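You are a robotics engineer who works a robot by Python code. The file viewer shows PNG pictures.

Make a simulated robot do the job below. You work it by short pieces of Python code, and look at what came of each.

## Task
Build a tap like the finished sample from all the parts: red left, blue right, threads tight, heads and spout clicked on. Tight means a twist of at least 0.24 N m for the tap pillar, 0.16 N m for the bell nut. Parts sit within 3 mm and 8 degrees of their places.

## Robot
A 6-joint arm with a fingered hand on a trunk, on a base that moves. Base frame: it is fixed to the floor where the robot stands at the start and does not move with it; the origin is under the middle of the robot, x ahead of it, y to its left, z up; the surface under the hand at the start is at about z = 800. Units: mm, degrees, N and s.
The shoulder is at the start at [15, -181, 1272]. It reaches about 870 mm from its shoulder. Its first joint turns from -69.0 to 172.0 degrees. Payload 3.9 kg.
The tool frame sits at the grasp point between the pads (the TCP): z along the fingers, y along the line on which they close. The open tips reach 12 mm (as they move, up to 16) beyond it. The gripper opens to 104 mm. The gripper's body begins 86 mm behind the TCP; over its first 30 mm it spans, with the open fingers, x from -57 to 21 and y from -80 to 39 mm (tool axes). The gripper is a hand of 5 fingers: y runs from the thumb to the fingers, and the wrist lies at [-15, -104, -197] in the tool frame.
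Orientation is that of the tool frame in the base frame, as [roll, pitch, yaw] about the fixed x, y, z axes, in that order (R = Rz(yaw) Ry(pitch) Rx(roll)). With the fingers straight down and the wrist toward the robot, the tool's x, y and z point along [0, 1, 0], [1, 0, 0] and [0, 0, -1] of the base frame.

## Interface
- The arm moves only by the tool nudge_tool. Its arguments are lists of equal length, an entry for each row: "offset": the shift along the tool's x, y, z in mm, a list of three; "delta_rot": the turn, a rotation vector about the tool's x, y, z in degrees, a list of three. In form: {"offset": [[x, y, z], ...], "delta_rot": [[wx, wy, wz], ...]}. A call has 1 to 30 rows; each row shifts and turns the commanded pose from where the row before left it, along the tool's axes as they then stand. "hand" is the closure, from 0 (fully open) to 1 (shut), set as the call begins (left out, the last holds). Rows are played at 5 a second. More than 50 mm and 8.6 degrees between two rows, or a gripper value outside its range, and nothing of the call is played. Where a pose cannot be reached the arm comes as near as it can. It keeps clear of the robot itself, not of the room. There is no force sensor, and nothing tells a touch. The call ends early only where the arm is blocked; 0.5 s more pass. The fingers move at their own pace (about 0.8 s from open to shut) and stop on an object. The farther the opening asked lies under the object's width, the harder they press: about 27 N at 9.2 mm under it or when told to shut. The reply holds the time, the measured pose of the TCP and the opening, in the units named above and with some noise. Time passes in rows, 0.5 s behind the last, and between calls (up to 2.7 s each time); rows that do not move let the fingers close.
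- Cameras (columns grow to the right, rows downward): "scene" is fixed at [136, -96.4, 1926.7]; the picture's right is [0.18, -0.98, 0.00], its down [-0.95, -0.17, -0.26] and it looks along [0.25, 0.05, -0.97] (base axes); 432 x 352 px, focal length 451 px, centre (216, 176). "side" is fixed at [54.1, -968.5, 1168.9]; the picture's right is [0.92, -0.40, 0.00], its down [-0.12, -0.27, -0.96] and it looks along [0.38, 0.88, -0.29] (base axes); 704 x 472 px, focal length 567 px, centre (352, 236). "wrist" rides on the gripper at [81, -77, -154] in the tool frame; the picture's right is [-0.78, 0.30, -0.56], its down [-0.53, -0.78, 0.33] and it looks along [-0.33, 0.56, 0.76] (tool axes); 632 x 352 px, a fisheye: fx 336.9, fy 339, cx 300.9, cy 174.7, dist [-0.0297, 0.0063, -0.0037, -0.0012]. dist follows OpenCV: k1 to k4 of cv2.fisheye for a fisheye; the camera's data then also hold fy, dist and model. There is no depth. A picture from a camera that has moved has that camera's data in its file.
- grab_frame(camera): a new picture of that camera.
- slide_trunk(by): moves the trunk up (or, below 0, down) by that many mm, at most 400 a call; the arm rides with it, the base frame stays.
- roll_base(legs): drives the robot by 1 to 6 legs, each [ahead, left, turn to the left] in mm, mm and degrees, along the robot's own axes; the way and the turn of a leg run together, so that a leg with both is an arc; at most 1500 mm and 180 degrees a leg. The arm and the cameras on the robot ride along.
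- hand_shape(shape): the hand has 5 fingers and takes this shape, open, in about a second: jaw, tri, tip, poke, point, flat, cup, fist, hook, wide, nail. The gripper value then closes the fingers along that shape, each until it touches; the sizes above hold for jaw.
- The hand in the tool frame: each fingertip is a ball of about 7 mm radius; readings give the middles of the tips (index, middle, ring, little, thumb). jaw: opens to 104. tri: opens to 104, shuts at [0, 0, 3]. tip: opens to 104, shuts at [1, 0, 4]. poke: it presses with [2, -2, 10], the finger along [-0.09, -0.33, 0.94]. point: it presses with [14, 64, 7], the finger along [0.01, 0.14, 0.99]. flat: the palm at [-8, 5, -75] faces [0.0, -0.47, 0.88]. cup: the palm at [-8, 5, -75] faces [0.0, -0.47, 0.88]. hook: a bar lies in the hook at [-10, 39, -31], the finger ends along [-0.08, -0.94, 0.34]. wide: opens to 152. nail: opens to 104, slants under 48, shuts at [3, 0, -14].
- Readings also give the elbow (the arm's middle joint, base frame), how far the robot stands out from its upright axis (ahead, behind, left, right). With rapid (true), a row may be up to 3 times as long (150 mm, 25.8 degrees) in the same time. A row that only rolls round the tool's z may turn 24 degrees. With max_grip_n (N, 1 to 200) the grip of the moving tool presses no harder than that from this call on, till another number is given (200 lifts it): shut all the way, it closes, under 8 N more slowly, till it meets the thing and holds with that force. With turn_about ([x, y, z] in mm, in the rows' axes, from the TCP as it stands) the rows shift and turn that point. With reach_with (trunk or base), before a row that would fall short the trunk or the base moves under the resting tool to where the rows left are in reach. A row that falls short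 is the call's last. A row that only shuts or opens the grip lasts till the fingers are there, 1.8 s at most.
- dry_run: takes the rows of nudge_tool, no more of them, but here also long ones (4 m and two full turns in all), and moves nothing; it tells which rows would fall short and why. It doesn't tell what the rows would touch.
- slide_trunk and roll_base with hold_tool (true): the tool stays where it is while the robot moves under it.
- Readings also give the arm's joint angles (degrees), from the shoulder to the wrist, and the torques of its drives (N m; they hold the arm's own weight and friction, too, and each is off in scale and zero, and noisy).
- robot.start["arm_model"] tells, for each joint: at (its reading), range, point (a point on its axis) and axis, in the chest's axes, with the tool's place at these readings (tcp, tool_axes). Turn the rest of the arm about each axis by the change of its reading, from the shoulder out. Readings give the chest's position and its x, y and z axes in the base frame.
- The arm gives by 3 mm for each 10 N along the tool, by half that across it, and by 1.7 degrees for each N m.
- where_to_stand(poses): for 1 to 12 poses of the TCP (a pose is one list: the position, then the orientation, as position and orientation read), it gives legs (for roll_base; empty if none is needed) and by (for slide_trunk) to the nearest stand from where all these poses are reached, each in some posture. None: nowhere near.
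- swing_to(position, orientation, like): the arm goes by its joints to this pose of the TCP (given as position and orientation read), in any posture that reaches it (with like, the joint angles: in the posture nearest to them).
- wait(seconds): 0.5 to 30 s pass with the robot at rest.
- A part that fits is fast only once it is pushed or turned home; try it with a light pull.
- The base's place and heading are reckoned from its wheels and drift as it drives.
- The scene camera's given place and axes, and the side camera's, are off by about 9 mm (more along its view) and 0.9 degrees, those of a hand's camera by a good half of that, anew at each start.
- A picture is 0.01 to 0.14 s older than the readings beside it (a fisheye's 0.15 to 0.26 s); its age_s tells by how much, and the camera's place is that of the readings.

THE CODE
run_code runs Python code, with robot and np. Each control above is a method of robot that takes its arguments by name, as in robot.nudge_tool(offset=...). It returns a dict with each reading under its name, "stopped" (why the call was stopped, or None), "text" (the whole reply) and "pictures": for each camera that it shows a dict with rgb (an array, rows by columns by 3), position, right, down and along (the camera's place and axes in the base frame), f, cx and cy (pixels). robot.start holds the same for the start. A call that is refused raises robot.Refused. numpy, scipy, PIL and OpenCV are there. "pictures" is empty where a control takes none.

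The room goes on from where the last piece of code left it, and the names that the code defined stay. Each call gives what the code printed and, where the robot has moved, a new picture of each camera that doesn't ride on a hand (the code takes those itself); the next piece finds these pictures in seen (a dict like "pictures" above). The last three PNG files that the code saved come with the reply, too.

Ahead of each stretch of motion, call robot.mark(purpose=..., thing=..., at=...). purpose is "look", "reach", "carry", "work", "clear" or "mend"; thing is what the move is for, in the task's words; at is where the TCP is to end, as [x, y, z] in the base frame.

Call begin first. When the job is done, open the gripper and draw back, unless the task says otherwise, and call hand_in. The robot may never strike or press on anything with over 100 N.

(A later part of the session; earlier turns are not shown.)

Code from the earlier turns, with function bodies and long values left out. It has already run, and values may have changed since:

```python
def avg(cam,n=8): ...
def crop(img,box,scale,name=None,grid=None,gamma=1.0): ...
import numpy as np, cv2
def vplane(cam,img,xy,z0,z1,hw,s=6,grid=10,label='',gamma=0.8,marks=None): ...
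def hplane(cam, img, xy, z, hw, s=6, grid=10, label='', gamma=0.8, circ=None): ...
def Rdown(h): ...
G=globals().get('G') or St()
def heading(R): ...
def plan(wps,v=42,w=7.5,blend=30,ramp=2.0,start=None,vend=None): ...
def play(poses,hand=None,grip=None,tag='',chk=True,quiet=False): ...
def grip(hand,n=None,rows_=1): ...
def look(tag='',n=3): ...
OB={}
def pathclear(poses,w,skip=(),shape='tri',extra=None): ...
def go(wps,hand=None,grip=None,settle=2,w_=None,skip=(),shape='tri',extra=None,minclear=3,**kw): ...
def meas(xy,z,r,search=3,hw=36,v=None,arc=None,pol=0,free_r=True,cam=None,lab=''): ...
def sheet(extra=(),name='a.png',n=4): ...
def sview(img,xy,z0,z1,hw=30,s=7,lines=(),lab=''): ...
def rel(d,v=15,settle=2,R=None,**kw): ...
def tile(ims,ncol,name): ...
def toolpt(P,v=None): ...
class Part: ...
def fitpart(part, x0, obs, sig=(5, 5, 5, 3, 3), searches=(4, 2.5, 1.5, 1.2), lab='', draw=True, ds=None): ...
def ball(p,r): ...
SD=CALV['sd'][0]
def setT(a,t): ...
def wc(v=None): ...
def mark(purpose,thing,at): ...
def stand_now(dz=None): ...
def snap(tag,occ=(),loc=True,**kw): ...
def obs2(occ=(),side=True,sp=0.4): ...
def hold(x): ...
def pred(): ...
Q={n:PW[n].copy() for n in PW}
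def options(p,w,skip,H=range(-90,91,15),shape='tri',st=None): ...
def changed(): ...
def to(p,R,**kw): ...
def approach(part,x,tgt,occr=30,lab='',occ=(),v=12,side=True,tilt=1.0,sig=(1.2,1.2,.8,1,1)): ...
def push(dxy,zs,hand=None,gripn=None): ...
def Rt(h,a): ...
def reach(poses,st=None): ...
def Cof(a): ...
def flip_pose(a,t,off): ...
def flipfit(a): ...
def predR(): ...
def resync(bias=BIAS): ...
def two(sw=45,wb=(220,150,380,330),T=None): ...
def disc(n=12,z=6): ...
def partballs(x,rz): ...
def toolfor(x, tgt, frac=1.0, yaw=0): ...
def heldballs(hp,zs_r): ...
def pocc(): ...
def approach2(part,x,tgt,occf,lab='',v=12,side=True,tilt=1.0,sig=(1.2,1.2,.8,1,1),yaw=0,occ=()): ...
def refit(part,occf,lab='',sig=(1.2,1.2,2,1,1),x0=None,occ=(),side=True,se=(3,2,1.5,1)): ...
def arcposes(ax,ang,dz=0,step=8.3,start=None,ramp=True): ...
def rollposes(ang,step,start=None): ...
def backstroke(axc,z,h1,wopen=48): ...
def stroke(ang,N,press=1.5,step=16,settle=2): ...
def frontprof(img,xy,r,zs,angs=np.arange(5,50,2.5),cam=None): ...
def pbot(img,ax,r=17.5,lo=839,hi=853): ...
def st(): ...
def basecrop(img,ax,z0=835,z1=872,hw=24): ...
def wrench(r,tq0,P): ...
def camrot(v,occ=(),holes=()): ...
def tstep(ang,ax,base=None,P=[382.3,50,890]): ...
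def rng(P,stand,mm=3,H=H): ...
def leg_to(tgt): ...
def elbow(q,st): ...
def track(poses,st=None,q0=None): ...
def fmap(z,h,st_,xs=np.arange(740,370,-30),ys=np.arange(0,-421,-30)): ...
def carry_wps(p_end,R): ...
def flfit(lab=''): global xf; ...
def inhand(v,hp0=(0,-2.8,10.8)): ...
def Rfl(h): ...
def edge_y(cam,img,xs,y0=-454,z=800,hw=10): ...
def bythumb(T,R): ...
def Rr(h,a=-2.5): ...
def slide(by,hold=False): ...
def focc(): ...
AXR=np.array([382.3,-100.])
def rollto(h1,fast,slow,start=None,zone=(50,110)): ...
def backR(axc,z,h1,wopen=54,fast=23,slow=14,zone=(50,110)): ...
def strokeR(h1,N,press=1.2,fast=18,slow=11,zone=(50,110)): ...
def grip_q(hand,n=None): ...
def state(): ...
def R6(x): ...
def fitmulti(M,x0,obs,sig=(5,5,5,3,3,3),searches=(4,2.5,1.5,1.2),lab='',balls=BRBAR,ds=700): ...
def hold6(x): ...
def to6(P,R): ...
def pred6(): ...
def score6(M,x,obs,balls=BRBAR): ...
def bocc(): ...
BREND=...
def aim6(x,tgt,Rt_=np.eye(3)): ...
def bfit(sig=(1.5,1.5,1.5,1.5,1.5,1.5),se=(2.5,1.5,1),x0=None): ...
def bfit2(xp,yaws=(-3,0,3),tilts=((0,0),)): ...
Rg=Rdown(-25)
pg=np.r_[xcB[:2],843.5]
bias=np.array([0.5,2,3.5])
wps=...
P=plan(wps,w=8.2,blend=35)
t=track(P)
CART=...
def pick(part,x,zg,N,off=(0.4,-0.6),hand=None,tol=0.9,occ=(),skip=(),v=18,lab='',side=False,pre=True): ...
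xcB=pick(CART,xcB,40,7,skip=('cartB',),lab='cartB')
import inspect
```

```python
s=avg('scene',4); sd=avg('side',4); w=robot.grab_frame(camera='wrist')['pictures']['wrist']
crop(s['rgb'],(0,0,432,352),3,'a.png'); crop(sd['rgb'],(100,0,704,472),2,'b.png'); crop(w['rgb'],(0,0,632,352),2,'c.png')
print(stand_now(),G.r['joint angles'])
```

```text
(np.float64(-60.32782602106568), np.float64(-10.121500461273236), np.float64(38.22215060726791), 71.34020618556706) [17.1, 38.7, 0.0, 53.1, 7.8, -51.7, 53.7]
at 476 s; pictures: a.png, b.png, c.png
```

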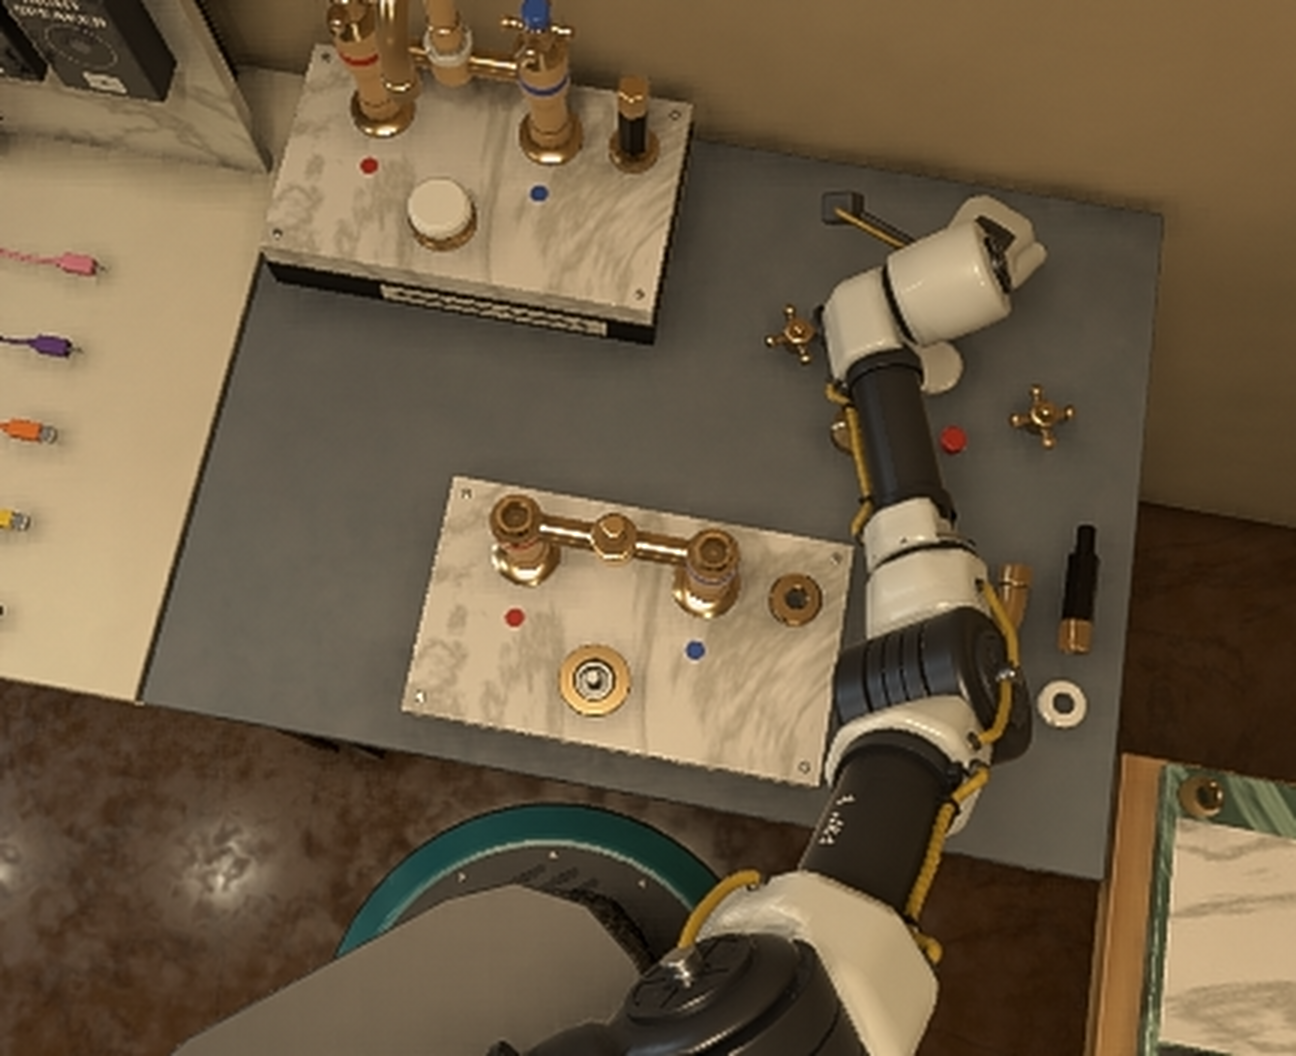

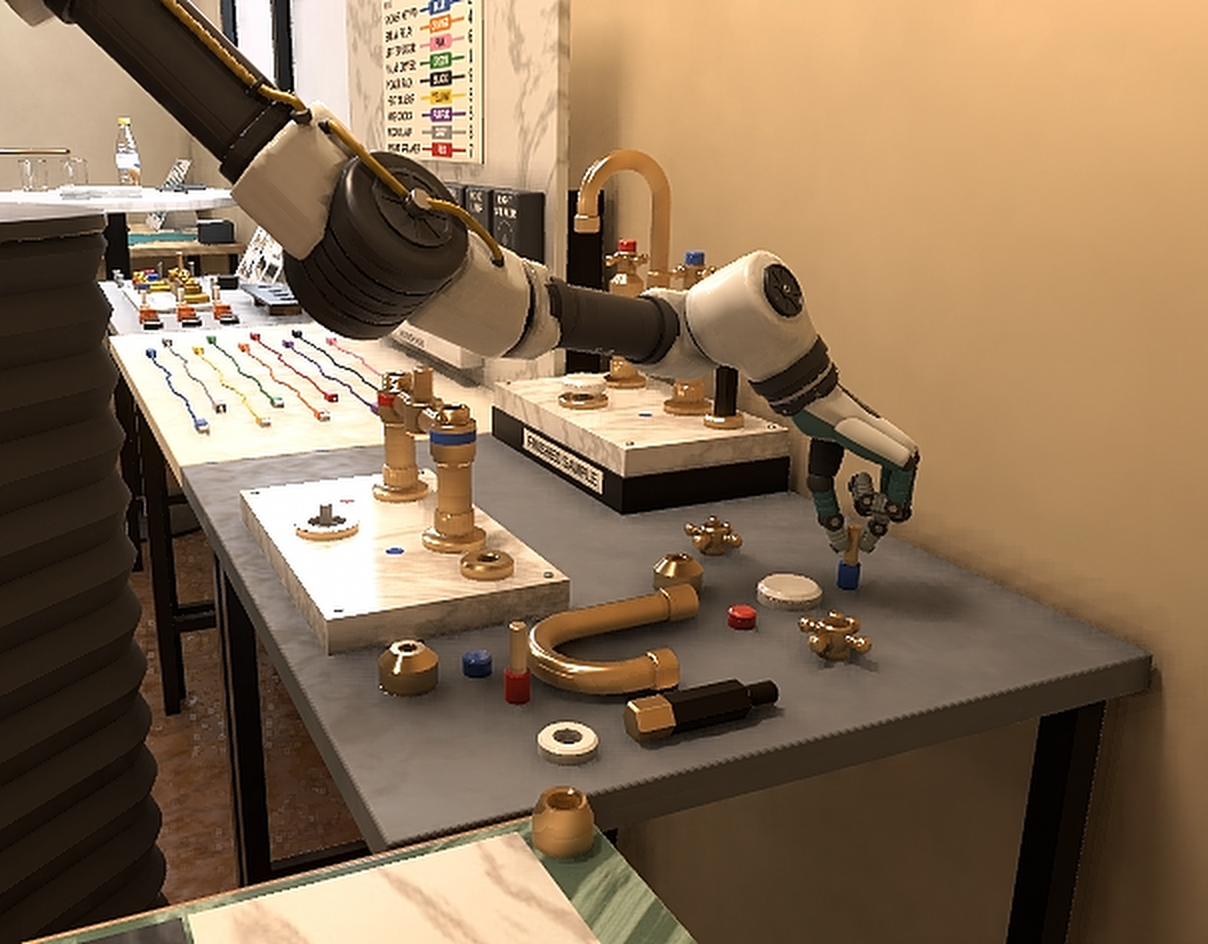

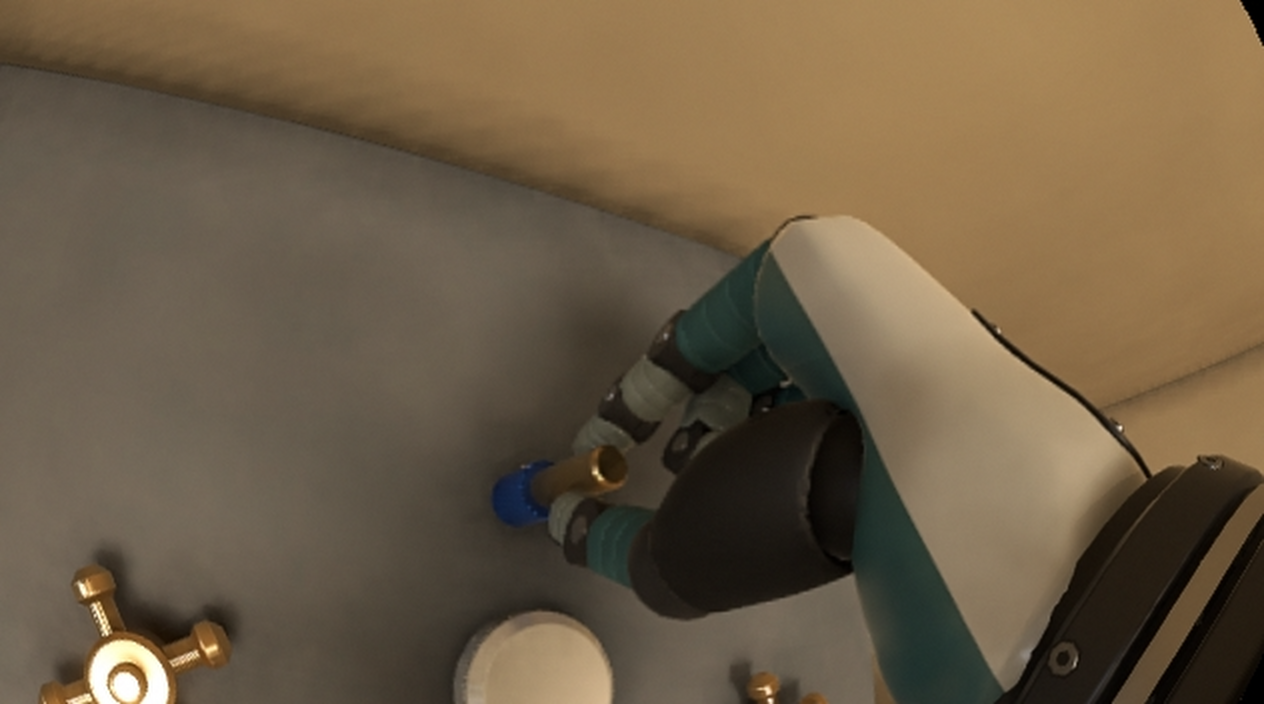

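```python
OB.pop('cartB')
mark('carry','blue cartridge',[382.3,-100,975])
rel(np.array([0,0,25.]),v=12,settle=3)
def cocc(): return heldballs(G.hp,[(5,9),(15,9),(28,6),(40,6),(50,6)])
snap('cB',loc=False); xp=pred(); print(xp.round(2))
x=fitpart(CART,xp,obs2((),False),sig=(1.5,1.5,1,3,3),searches=(3,2,1.5,1),lab='cB'); hold(x); print(G.r['fingertips'][::4],G.r['width'])
sheet()
crop(G.v['rgb'],(220,190,340,290),8,'b.png')
wps=[([675,-240,930],Rdown(-25)),([640,-170,990],Rdown(-25)),([560,-100,1012],Rdown(-25)),([470,-85,1012],Rdown(-25)),([382.3,-100,1005],Rdown(-25))]
P=plan(wps); print(track(P).round(0)); print(pathclear(P,9,(),'tip'))
```

```text
t 477.6 p [ 681.1 -261.3  867.9] h -24.6 z-ax [-0.002, 0.001, -1.0] w 6.9 | p-cmd [1.4 3.4 3.4] rot [0.04 0.09 0.42] | 
tool W [ 682.96 -262.28  868.69] -cmd [3.3 2.4 4.3]
[ 682.38 -260.08  824.57    0.09    0.63]
cB pose [ 682.58 -260.11  824.56    0.34    1.55] sd [0.27 0.48 0.9  0.54 0.4 ] n [93]
in hand [ 1.81 -1.24 44.13] [ 0.01  0.03 -1.  ]
[[0.6, 10.9, 4.3], [-0.3, -11.9, 3.2]] 6.9
[[  16.   40.   59.    9.  -57.   55.    0.   31.]
 [  14.   42.   67.   10.  -63.   56.    0.   33.]
 [  13.   43.   75.   11.  -71.   58.    0.   32.]
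 [  13.   42.   83.   10.  -78.   60.    0.   33.]
 [  13.   40.   90.    8.  -85.   61.    0.   30.]
 [  12.   37.   97.    5.  -92.   62.    0.   23.]
 [  12.   33.  103.   -0.  -98.   61.    0.   17.]
 [  10.   28.  110.   -5. -103.   61.    0.   12.]
 [   6.   24.  117.  -10. -106.   60.    0.    9.]
 [   2.   19.  124.  -15. -109.   58.    0.    6.]
 [  -3.   14.  130.  -20. -110.   56.    0.    5.]
 [  -7.   10.  135.  -25. -109.   54.    0.    6.]
 [  -9.    9.  136.  -26. -109.   53.    0.    6.]]
[(34.1, 'sampletap'), (41.5, 'brB.n'), (48.9, 'plug')]
at 478 s; pictures: scene, side, a.png, b.png
```

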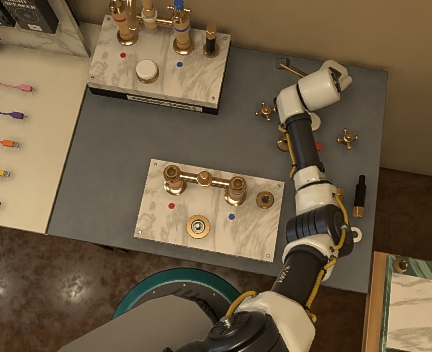

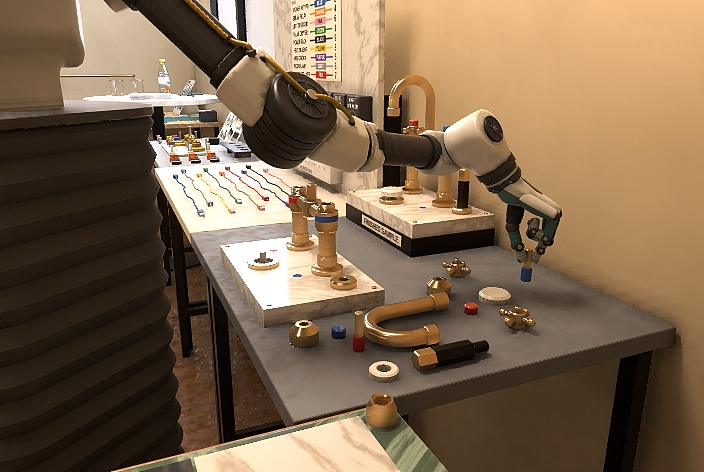

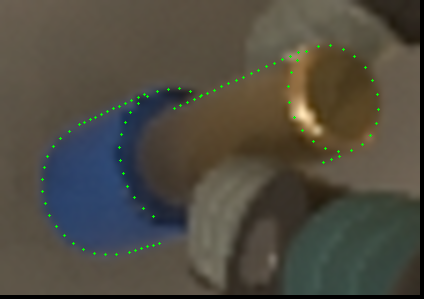

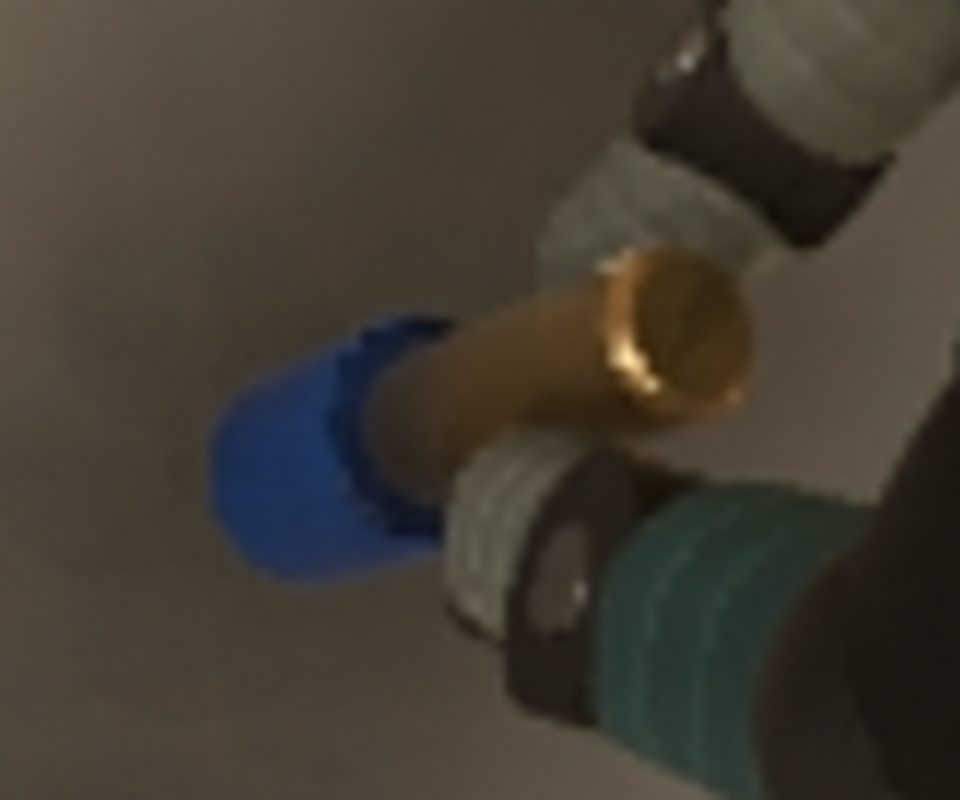

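```python
hp=Rdown(-25)@G.hp
wps=[([672,-235,925],Rdown(-25)),([635,-170,985],Rdown(-25)),([560,-105,1008],Rdown(-25)),([450,-95,1008],Rdown(-25)),([382.3-hp[0]-1,-100-hp[1]-2,1001],Rdown(-25))]
go(wps,shape='tip',settle=3,v=36,blend=40)
snap('cB',cocc()); xp=pred(); print(xp.round(2))
x=fitpart(CART,xp,obs2((),True),sig=(1.5,1.5,1,3,3),searches=(3,2,1.5,1),lab='cB'); hold(x)
c=meas(AXR,952,14.5,lab='neck',hw=30)
sheet()
crop(G.v['rgb'],(180,130,400,330),5,'b.png')
```

```text
clear [(37.2, 'sampletap'), (37.5, 'brB.n'), (48.8, 'plug')] 15
t 482.0 p [ 382.1 -104.1 1005.7] h -24.6 z-ax [-0.0, 0.0, -1.0] w 7.0 | p-cmd [0.5 0.  4.7] rot [0.   0.   0.42] | 
Traceback (most recent call last):
  File "code196", line 4, in <module>
    snap('cB',cocc()); xp=pred(); print(xp.round(2))
    ~~~~^^^^^^^^^^^^^
ValueError: too many values to unpack (expected 2)
at 482 s; pictures: scene, side
```

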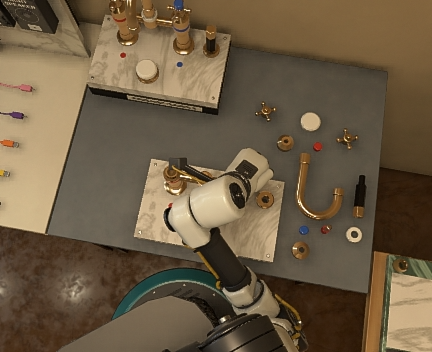

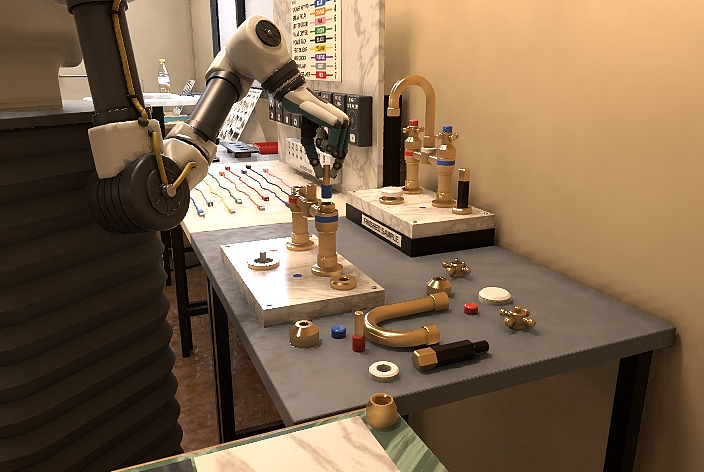

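```python
def cocc(): q=pred(); return [ball(q[:3]+[0,0,10],14),ball(q[:3]+[0,0,40],16)]
snap('cB',cocc()); xp=pred(); print(xp.round(2))
x=fitpart(CART,xp,obs2((),True),sig=(1.5,1.5,1,3,3),searches=(3,2,1.5,1),lab='cB'); hold(x)
print(AXR)
c=meas(AXR,952,14.5,lab='neck',hw=30)
sheet()
crop(G.v['rgb'],(180,130,400,330),5,'b.png')
```

```text
locate d [-2.02 -2.16  0.58 -0.1   0.08 -0.07] n 130 e 0.11 sd [0.53 0.52 0.36]
tool W [ 381.97 -105.74 1006.53] -cmd [ 0.3 -1.6  5.5]
[ 381.5  -103.67  962.4     0.21    1.68]
cB pose [ 381.13 -102.38  963.06    0.52    1.68] sd [0.23 0.36 0.32 0.55 0.39] n [96, 99]
in hand [ 2.83 -2.11 43.46] [ 0.    0.03 -1.  ]
[ 382.3 -100. ]
neck centre [ 382.1  -101.65] r 14.41 e 0.33 moved [-0.2 -1.6]
at 482 s; pictures: a.png, b.png
```

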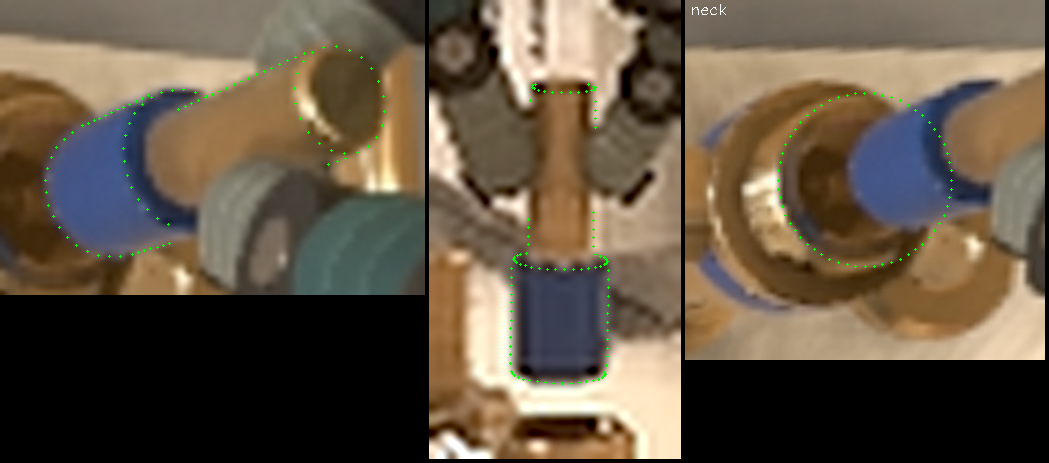

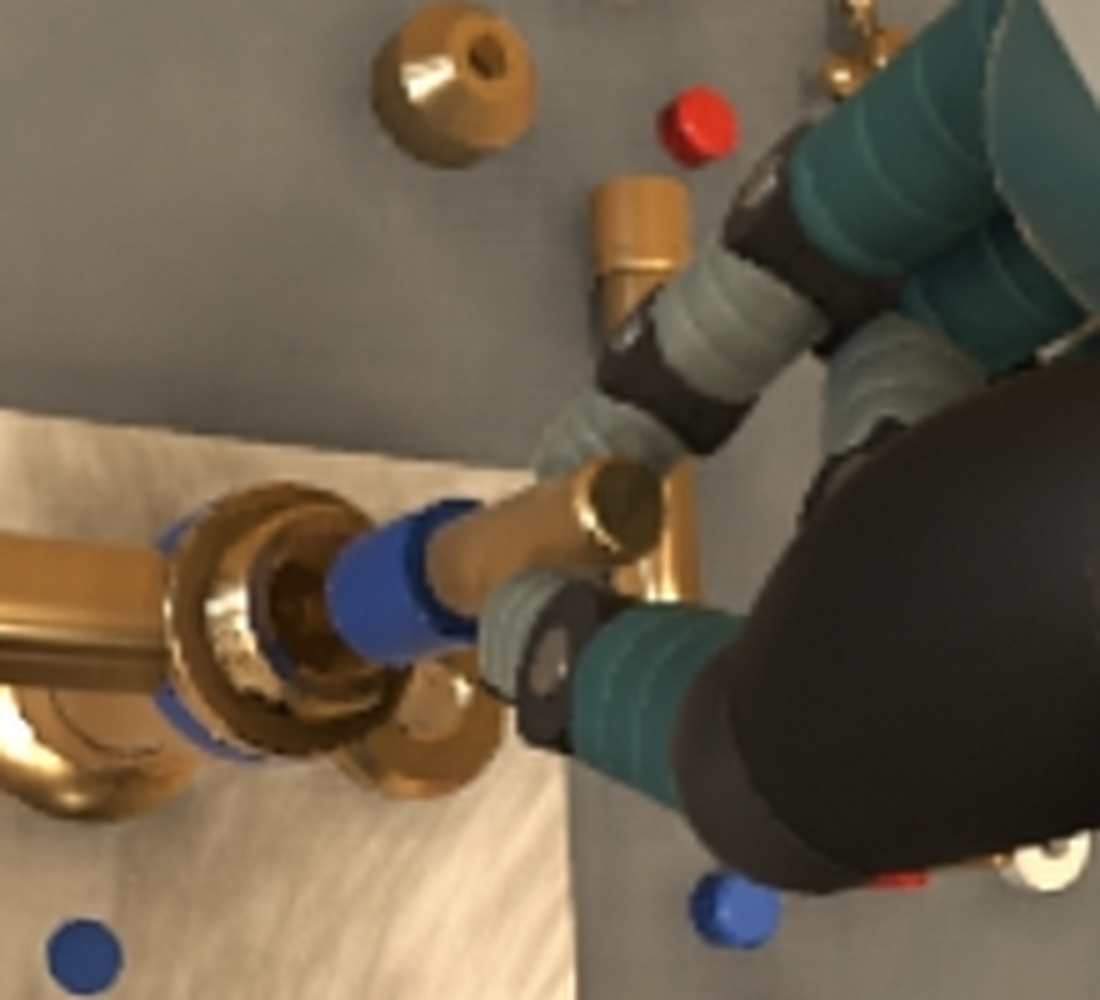

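```python
print(BREND.prof,BREND.circ,BREND.sil)
xn=fitpart(BREND,np.r_[AXR,912,0,0],obs2([(CART,x)],True),sig=(1.5,1.5,.5,.2,.2),searches=(3,2,1.5,1),lab='neck')
xn2=fitpart(BREND,np.r_[AXR,912,0,0],obs2([(CART,x)],False),sig=(1.5,1.5,.1,.2,.2),searches=(3,2,1.5,1),lab='neck w',draw=False)
x2=fitpart(CART,xp,obs2((),False),sig=(1.5,1.5,1,3,3),searches=(3,2,1.5,1),lab='cB w',draw=False)
sheet()
```

```text
[[ 9.9  0. ]
 [19.5  0. ]
 [20.   0.5]
 [20.  25.3]
 [19.3 26. ]
 [14.5 26. ]
 [14.5 39. ]
 [13.6 40. ]
 [ 9.9 40. ]
 [ 9.9 18. ]
 [ 0.  18. ]
 [ 0.  15. ]
 [ 9.9 15. ]] [(19.8, 0.2), (19.7, 25.7), (14.1, 39.6), (9.9, 40)] [((20, 1), (20, 25)), ((14.5, 27), (14.5, 39))]
neck pose [ 381.96 -100.19  912.33   -0.03    0.01] sd [0.15 0.21 0.23 0.19 0.19] n [167, 220]
neck w pose [ 382.41 -101.31  912.      0.04   -0.04] sd [0.16 0.21 0.1  0.19 0.19] n [171]
cB w pose [ 381.21 -102.7   962.13    1.12    2.05] sd [0.28 0.49 0.9  0.6  0.42] n [95]
at 482 s; pictures: a.png
```

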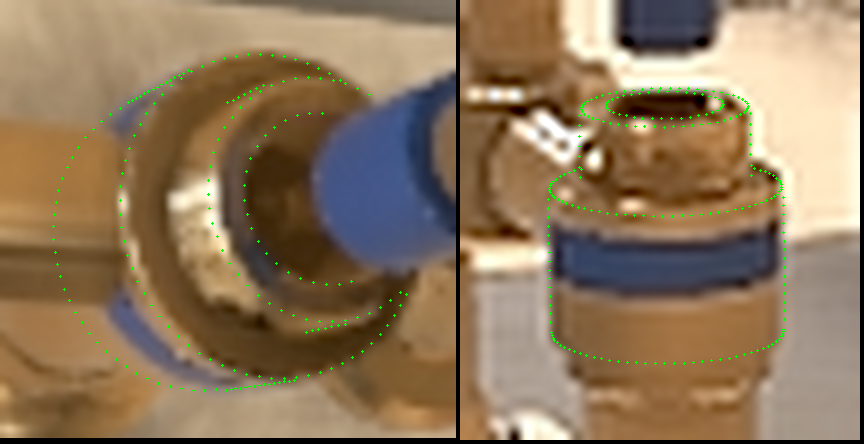

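```python
def nfit(x,ax,lab='neck',occ=None):
    oc=[(CART,x)] if occ is None else occ
    a=fitpart(BREND,np.r_[ax,912,0,0],obs2(oc,True),sig=(1.5,1.5,.5,.2,.2),searches=(3,2,1.5,1),lab=lab)
    b=fitpart(BREND,np.r_[ax,912,0,0],obs2(oc,False),sig=(1.5,1.5,.1,.2,.2),searches=(3,2,1.5,1),lab=lab+' w',draw=False)
    return a,b
x=approach2(CART,x,[382.1,-100.4,954.5],cocc,'cB',tilt=0.8,sig=(1.2,1.2,.8,1.5,1.5))
a,b=nfit(x,AXR); x2=fitpart(CART,x,obs2((),False),sig=(1.5,1.5,.3,1,1),searches=(2,1.5,1),lab='cB w',draw=False)
sheet()
```

```text
t 483.2 p [ 381.8 -101.8  996.8] h -24.6 z-ax [0.021, -0.008, -1.0] w 7.0 | p-cmd [0.2 0.  4.3] rot [-0.04  0.13  0.42] | 
locate d [ 0.06 -1.36 -0.86 -0.08  0.01 -0.06] n 130 e 0.19 sd [0.52 0.5  0.35]
tool W [ 382.6  -101.77  996.46] -cmd [1.  0.1 4. ]
pred [382.79 -98.81 952.95  -0.     0.33]
cB pose [382.85 -98.69 953.27   0.13   0.19] sd [0.23 0.33 0.32 0.51 0.38] n [93, 97]
in hand [ 2.96 -2.1  43.14] [-0.    0.03 -1.  ]
neck pose [ 381.75 -100.53  912.31   -0.02   -0.  ] sd [0.15 0.22 0.25 0.19 0.19] n [156, 196]
neck w pose [ 381.88 -100.87  912.01    0.01   -0.01] sd [0.15 0.23 0.1  0.2  0.19] n [152]
cB w pose [382.77 -98.59 953.28   0.31   0.31] sd [0.24 0.33 0.3  0.48 0.37] n [92]
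at 483 s; pictures: scene, side, a.png
```

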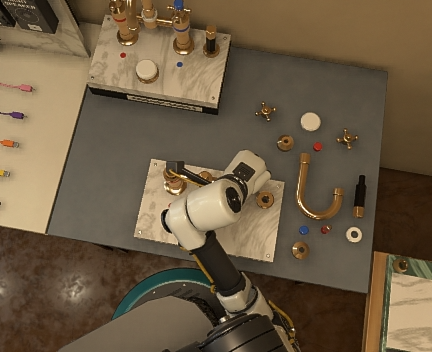

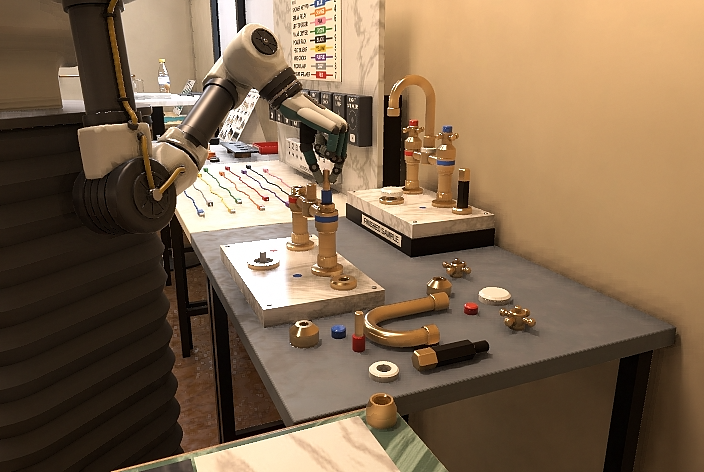

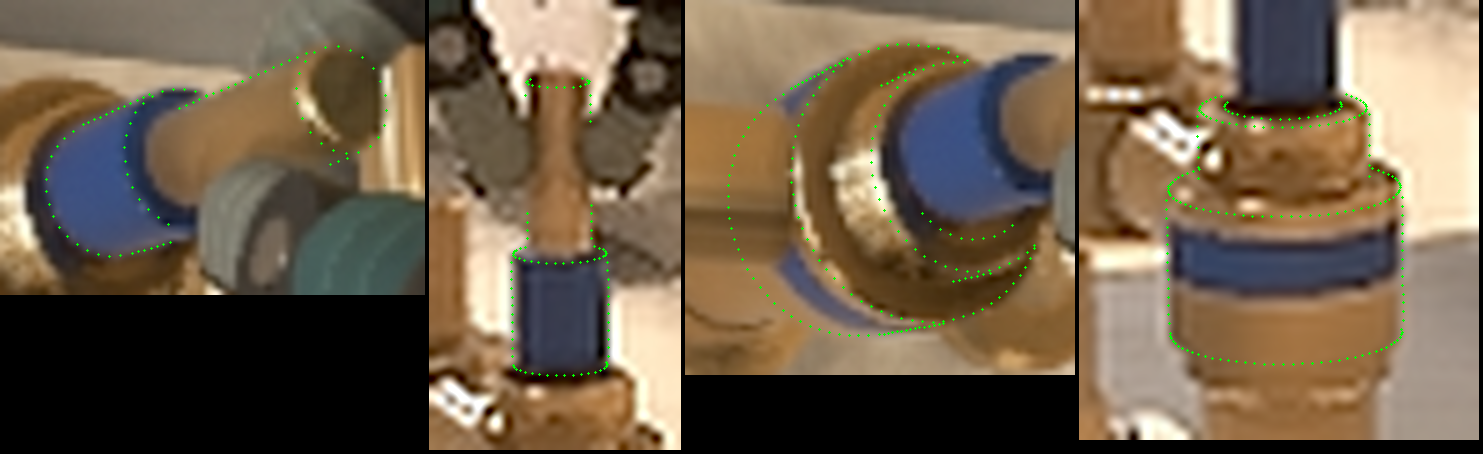

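```python
rel(np.array([-0.8,-1.2,0.]),settle=3)
x=refit(CART,cocc,'cB',sig=(1.2,1.2,.8,1.5,1.5)); a,b=nfit(x,AXR); sheet()
```

```text
t 484.1 p [ 381.3 -103.7  996.1] h -24.6 z-ax [0.021, -0.008, -1.0] w 6.1 | p-cmd [ 0.5 -0.7  3.6] rot [-0.04  0.13  0.42] | 
locate d [-0.2  -1.05 -0.43 -0.07  0.02 -0.02] n 105 e 0.19 sd [0.52 0.51 0.37]
tool W [ 381.83 -103.37  996.1 ] -cmd [ 1.  -0.3  3.6]
pred [ 382.07 -100.3   952.92    0.12    0.2 ]
cB pose [ 382.27 -100.13  953.19    0.05    0.62] sd [0.24 0.31 0.32 0.49 0.39] n [95, 94]
in hand [ 3.2  -1.98 42.87] [ 0.    0.03 -1.  ]
neck pose [ 381.7  -100.45  912.13   -0.01   -0.01] sd [0.15 0.22 0.25 0.19 0.19] n [149, 194]
neck w pose [ 381.73 -100.51  912.01   -0.     -0.02] sd [0.16 0.22 0.1  0.2  0.19] n [150]
at 484 s; pictures: scene, side, a.png
```

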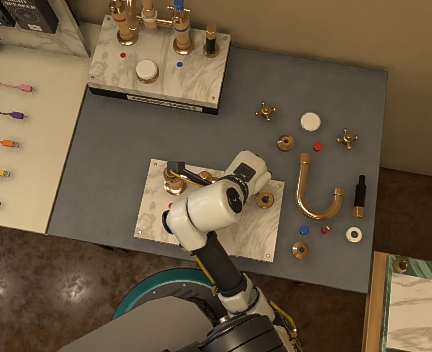

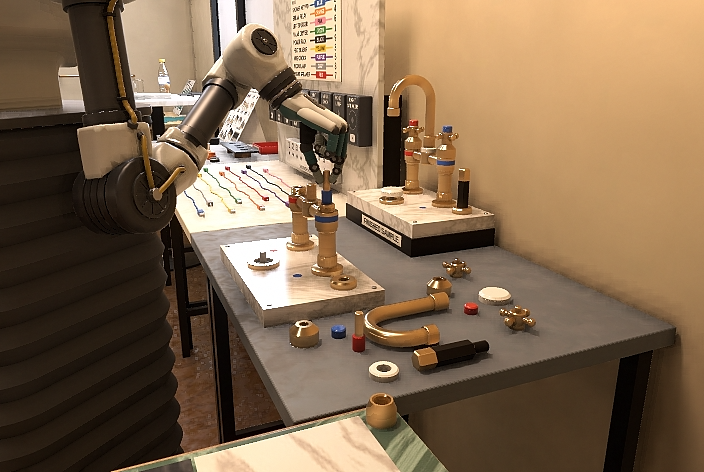

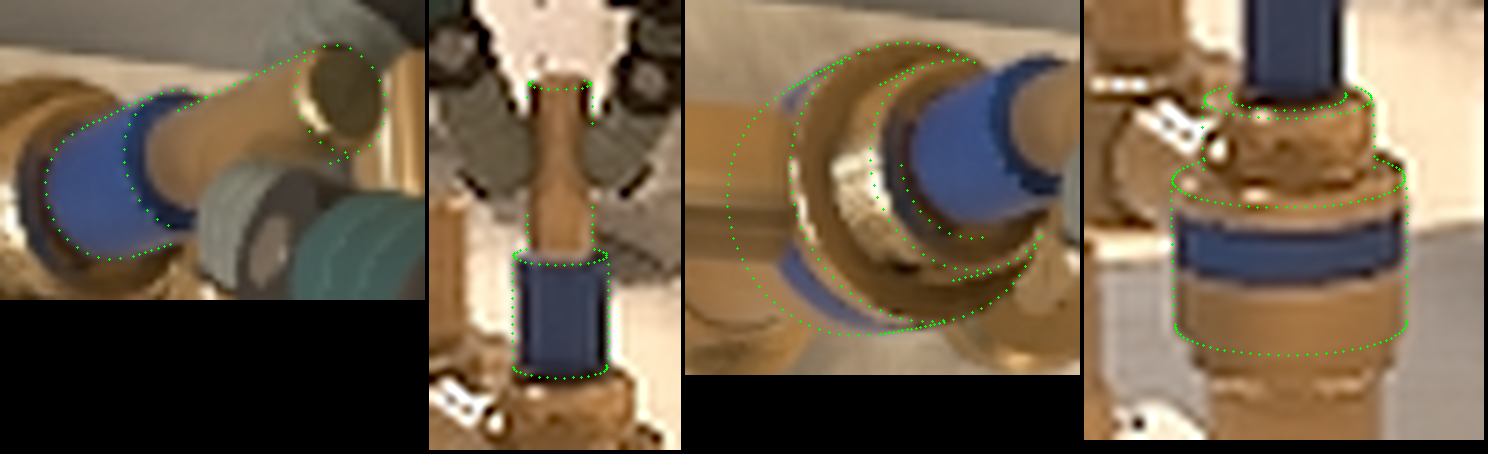

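```python
push([-0.4,-0.2],[1.5,3.5,6,9,11,11,11])
x=refit(CART,cocc,'cB',sig=(1.2,1.2,1.5,1.5,1.5),occ=[(BREND,np.r_[AXR,912,0,0])]); sheet()
```

```text
t 485.6 p [ 381.6 -102.3  985.7] h -24.6 z-ax [0.021, -0.008, -1.0] w 6.1 | p-cmd [1.2 0.9 4.2] rot [-0.04  0.13  0.42] | 
force [ 0.7  0.1 -1.2] give [0.7 1.6 0.6]
locate d [-0.53 -1.38  0.22 -0.09  0.02  0.  ] n 81 e 0.19 sd [0.5 0.5 0.4]
tool W [ 381.55 -103.45  985.55] -cmd [ 1.1 -0.2  4.1]
pred [ 382.09 -100.21  942.64    0.04    0.49]
cB pose [ 382.1  -100.66  942.28    0.06    0.73] sd [0.35 0.49 0.42 0.66 0.5 ] n [69, 70]
in hand [ 2.79 -1.79 43.24] [ 0.    0.04 -1.  ]
at 486 s; pictures: scene, side, a.png
```

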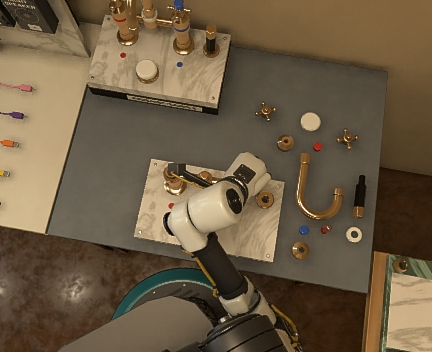

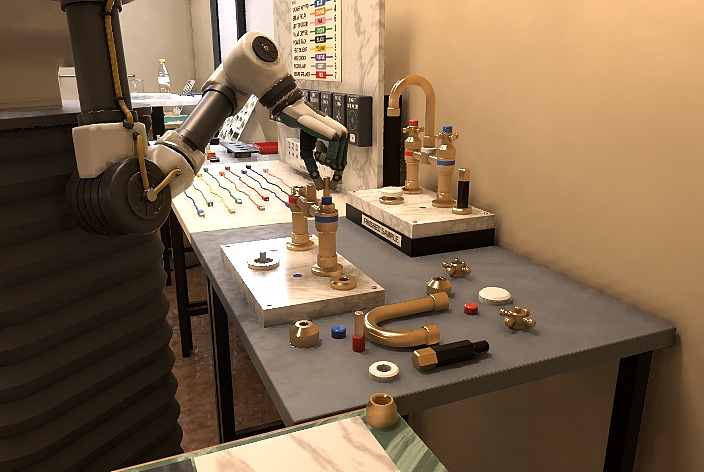

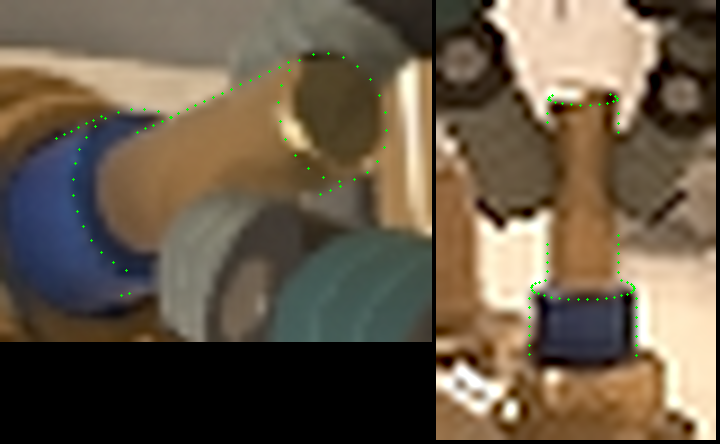

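```python
mark('work','blue cartridge',[382.3,-100,973])
push([0,0],[3,7,10,12.5,14.5,15,15,15])
x=refit(CART,cocc,'cB',sig=(1.2,1.2,3,1.5,1.5),occ=[(BREND,np.r_[AXR,912,0,0])],se=(4,3,2,1.5,1)); sheet([sview(G.sd['rgb'],AXR,930,1000,hw=25,s=6,lines=(952,984.5))])
```

```text
t 487.3 p [ 381.  -104.6  970.8] h -24.7 z-ax [0.023, -0.013, -1.0] w 5.4 | p-cmd [ 0.5 -1.4  4.3] rot [-0.31  0.03  0.32] | 
force [-1.4 -4.8  2.7] give [-0.7 -2.3  0.1]
locate d [-0.09 -1.41 -0.31 -0.09  0.   -0.01] n 76 e 0.19 sd [0.48 0.49 0.42]
tool W [ 380.99 -106.11  970.61] -cmd [ 0.6 -2.9  4.1]
pred [ 381.5  -103.38  927.34   -0.01    0.79]
cB pose [ 381.92 -103.84  928.24    0.46    0.84] sd [0.54 0.65 0.62 0.8  0.75] n [49, 32]
in hand [ 2.55 -1.2  42.35] [-0.    0.04 -1.  ]
Traceback (most recent call last):
  File "code203", line 3, in <module>
    x=refit(CART,cocc,'cB',sig=(1.2,1.2,3,1.5,1.5),occ=[(BREND,np.r_[AXR,912,0,0])],se=(4,3,2,1.5,1)); sheet([sview(G.sd['rgb'],AXR,930,1000,hw=25,s=6,lines=(952,984.5))])
                                                                                                              ~~~~~^^^^^^^^^^^^^^^^^^^^^^^^^^^^^^^^^^^^^^^^^^^^^^^^^^^^^^
TypeError: cannot unpack non-iterable int object
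at 487 s; pictures: scene, side
```

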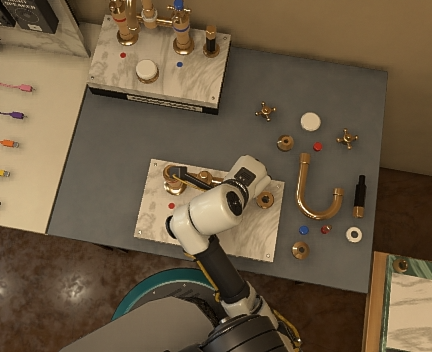

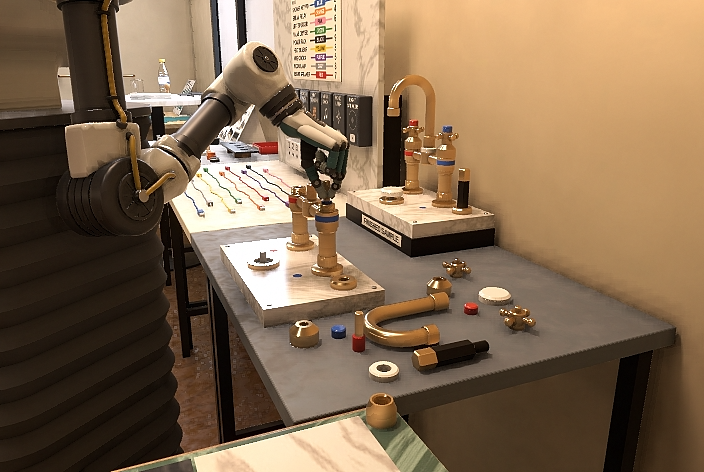

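```python
sheet([sview(G.sd['rgb'],AXR,930,1000,hw=25,s=6,lines=((0,952),(0,984.5)))] if False else [vplane(SD,G.sd['rgb'],AXR,925,1005,25,s=6)])
crop(G.v['rgb'],(200,160,380,310),6,'b.png'); print(G.r['fingertips'])
```

```text
[[1.3, 7.1, 2.9], [-7.5, -2.0, -59.6], [-24.8, -4.4, -65.4], [-37.1, -6.1, -70.6], [-0.5, -6.7, 1.8]]
at 487 s; pictures: a.png, b.png
```

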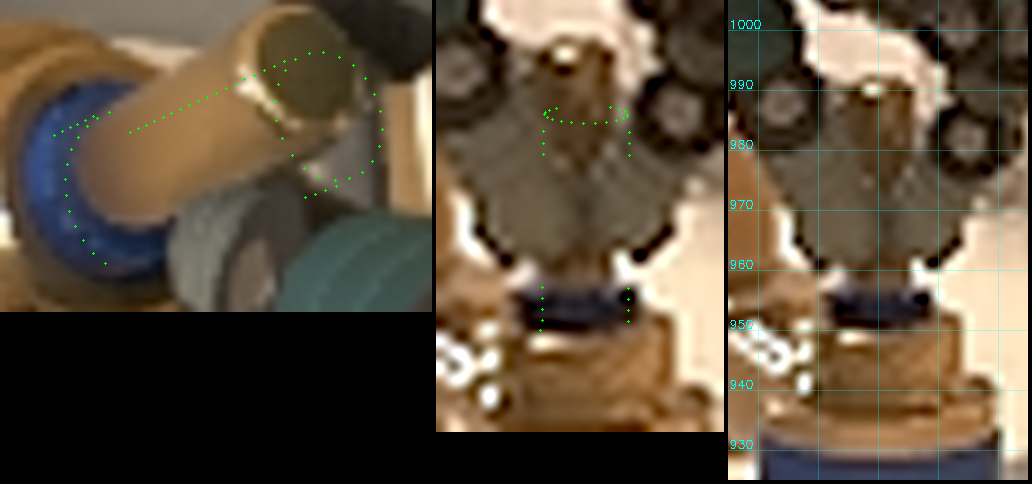

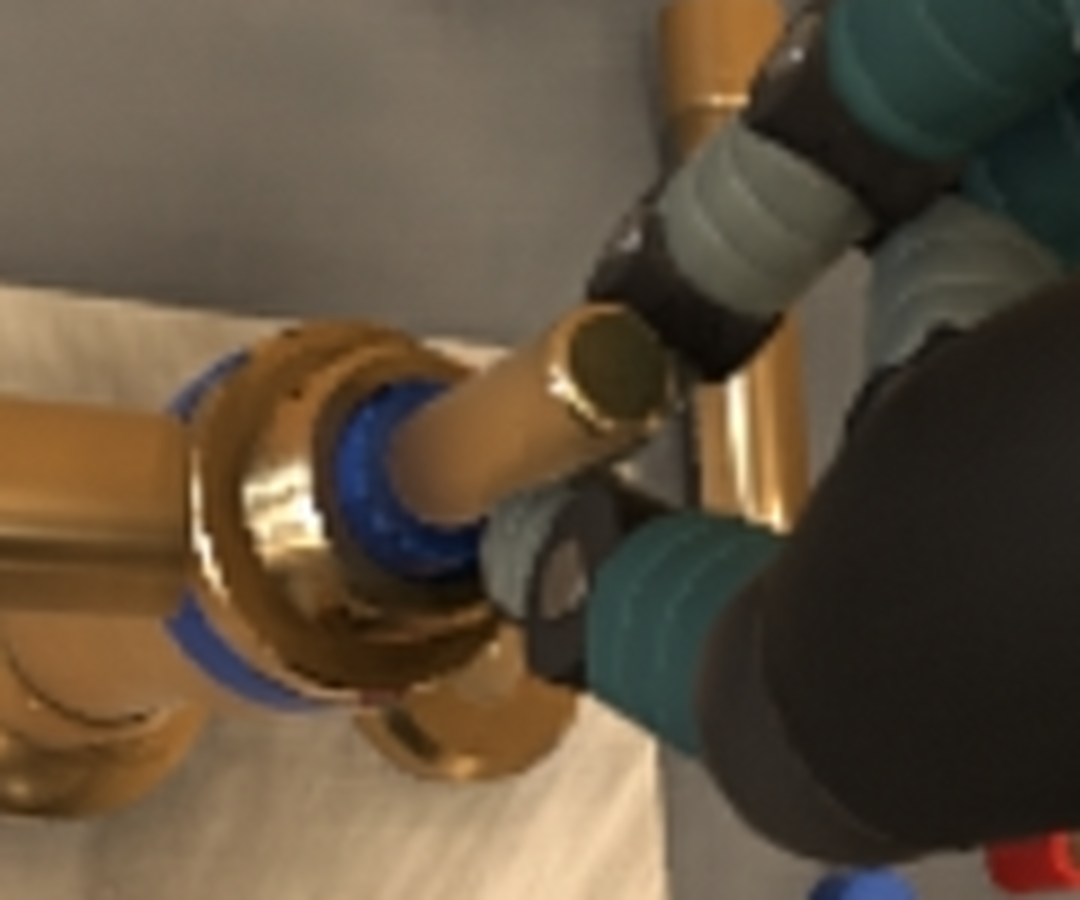

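```python
print(vars(G).keys()); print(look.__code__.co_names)
for k,v in vars(G).items():
    if isinstance(v,(list,dict)): print(k,len(v))
```

```text
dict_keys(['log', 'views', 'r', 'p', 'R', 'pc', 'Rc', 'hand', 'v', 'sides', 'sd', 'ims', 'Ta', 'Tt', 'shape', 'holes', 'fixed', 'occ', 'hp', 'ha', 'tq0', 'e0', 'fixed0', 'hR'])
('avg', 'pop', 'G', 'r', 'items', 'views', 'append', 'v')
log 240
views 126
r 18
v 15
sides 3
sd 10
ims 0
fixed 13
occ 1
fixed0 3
at 487 s; pictures: none, as the robot has not moved
```

```python
for i,v in enumerate(G.views[-14:]): print(i-14,v.get('tag'),v['r']['time_s'],np.round(v['r']['position'],0), 'cam' in v)
v=[v for v in G.views if abs(v['r']['time_s']-482)<0.6][-1]; c=wc(v)
ims=[hplane(c,v['rgb'],[382.3,-101],z,16,12,grid=0,circ=[9.8],label=str(z),gamma=0.55) for z in (952,940,936,933,930,926)]
tile(ims,3,'a.png')
```

```text
-14 br 461.1 [379. -33. 974.] True
-13 br 462.4 [378. -32. 968.] True
-12 br 463.9 [376. -34. 957.] True
-11 cartB 470.7 [ 677. -271.  881.] False
-10 cartB 472.9 [ 675. -273.  845.] False
-9 cartB 473.6 [ 675. -276.  846.] False
-8 cartB 475.9 [ 675. -276.  845.] False
-7 cB 477.6 [ 675. -274.  868.] False
-6 cB 482.0 [ 379. -112. 1006.] False
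-5 cB 482.0 [ 379. -112. 1006.] True
-4 cB 483.2 [ 378. -110.  997.] True
-3 cB 484.1 [ 378. -112.  997.] True
-2 cB 485.6 [ 378. -110.  986.] True
-1 cB 487.3 [ 378. -113.  971.] True
at 487 s; pictures: a.png
```

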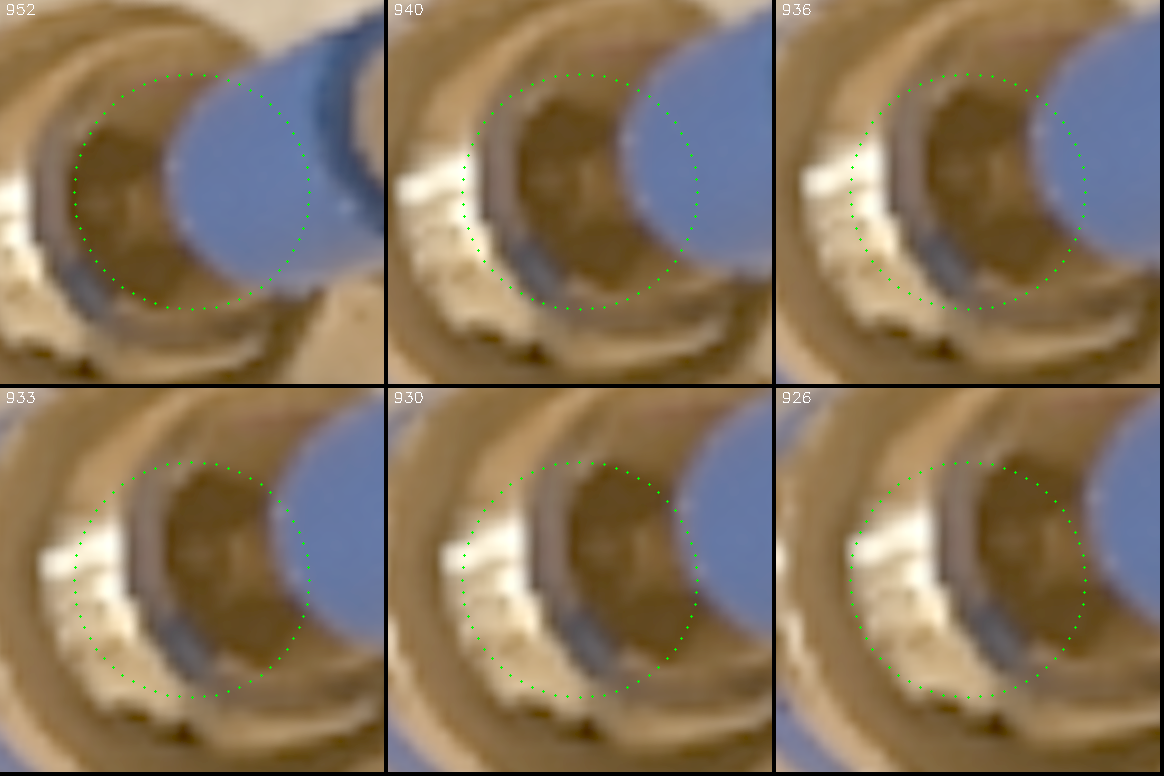

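```python
mark('clear','blue cartridge',[382.3,-100,1008])
play([(G.pc+[0,0,0],G.Rc),(G.pc+[0,0,2],G.Rc),(G.pc+[0,0,10],G.Rc),(G.pc+[0,0,22],G.Rc),(G.pc+[0,0,30],G.Rc),(G.pc+[0,0,30],G.Rc),(G.pc+[0,0,30],G.Rc)],hand=0.62,chk=False)
snap('cB',[ball([382,-100,975],16)])
x=fitpart(CART,np.r_[AXR,934,0,0],obs2([(BREND,np.r_[AXR,912,0,0])]),sig=(1.5,1.5,4,2,2),searches=(4,3,2,1.5,1),lab='cB')
sheet([vplane(SD,G.sd['rgb'],AXR,925,1005,25,s=6)])
crop(G.v['rgb'],(160,160,360,330),6,'b.png')
```

```text
t 489.7 p [ 382.5 -103.2 1000.9] h -24.5 z-ax [0.022, -0.01, -1.0] w 39.6 | p-cmd [2.1 0.1 4.4] rot [-0.17  0.08  0.52] | 
locate d [-0.36 -1.15 -1.21 -0.07  0.03  0.01] n 124 e 0.11 sd [0.52 0.51 0.36]
tool W [ 383.27 -103.95  999.15] -cmd [ 2.9 -0.7  2.7]
cB pose [ 381.83 -100.07  934.37    0.36    0.38] sd [0.42 0.69 0.42 0.84 0.57] n [79, 84]
at 490 s; pictures: scene, side, a.png, b.png
```

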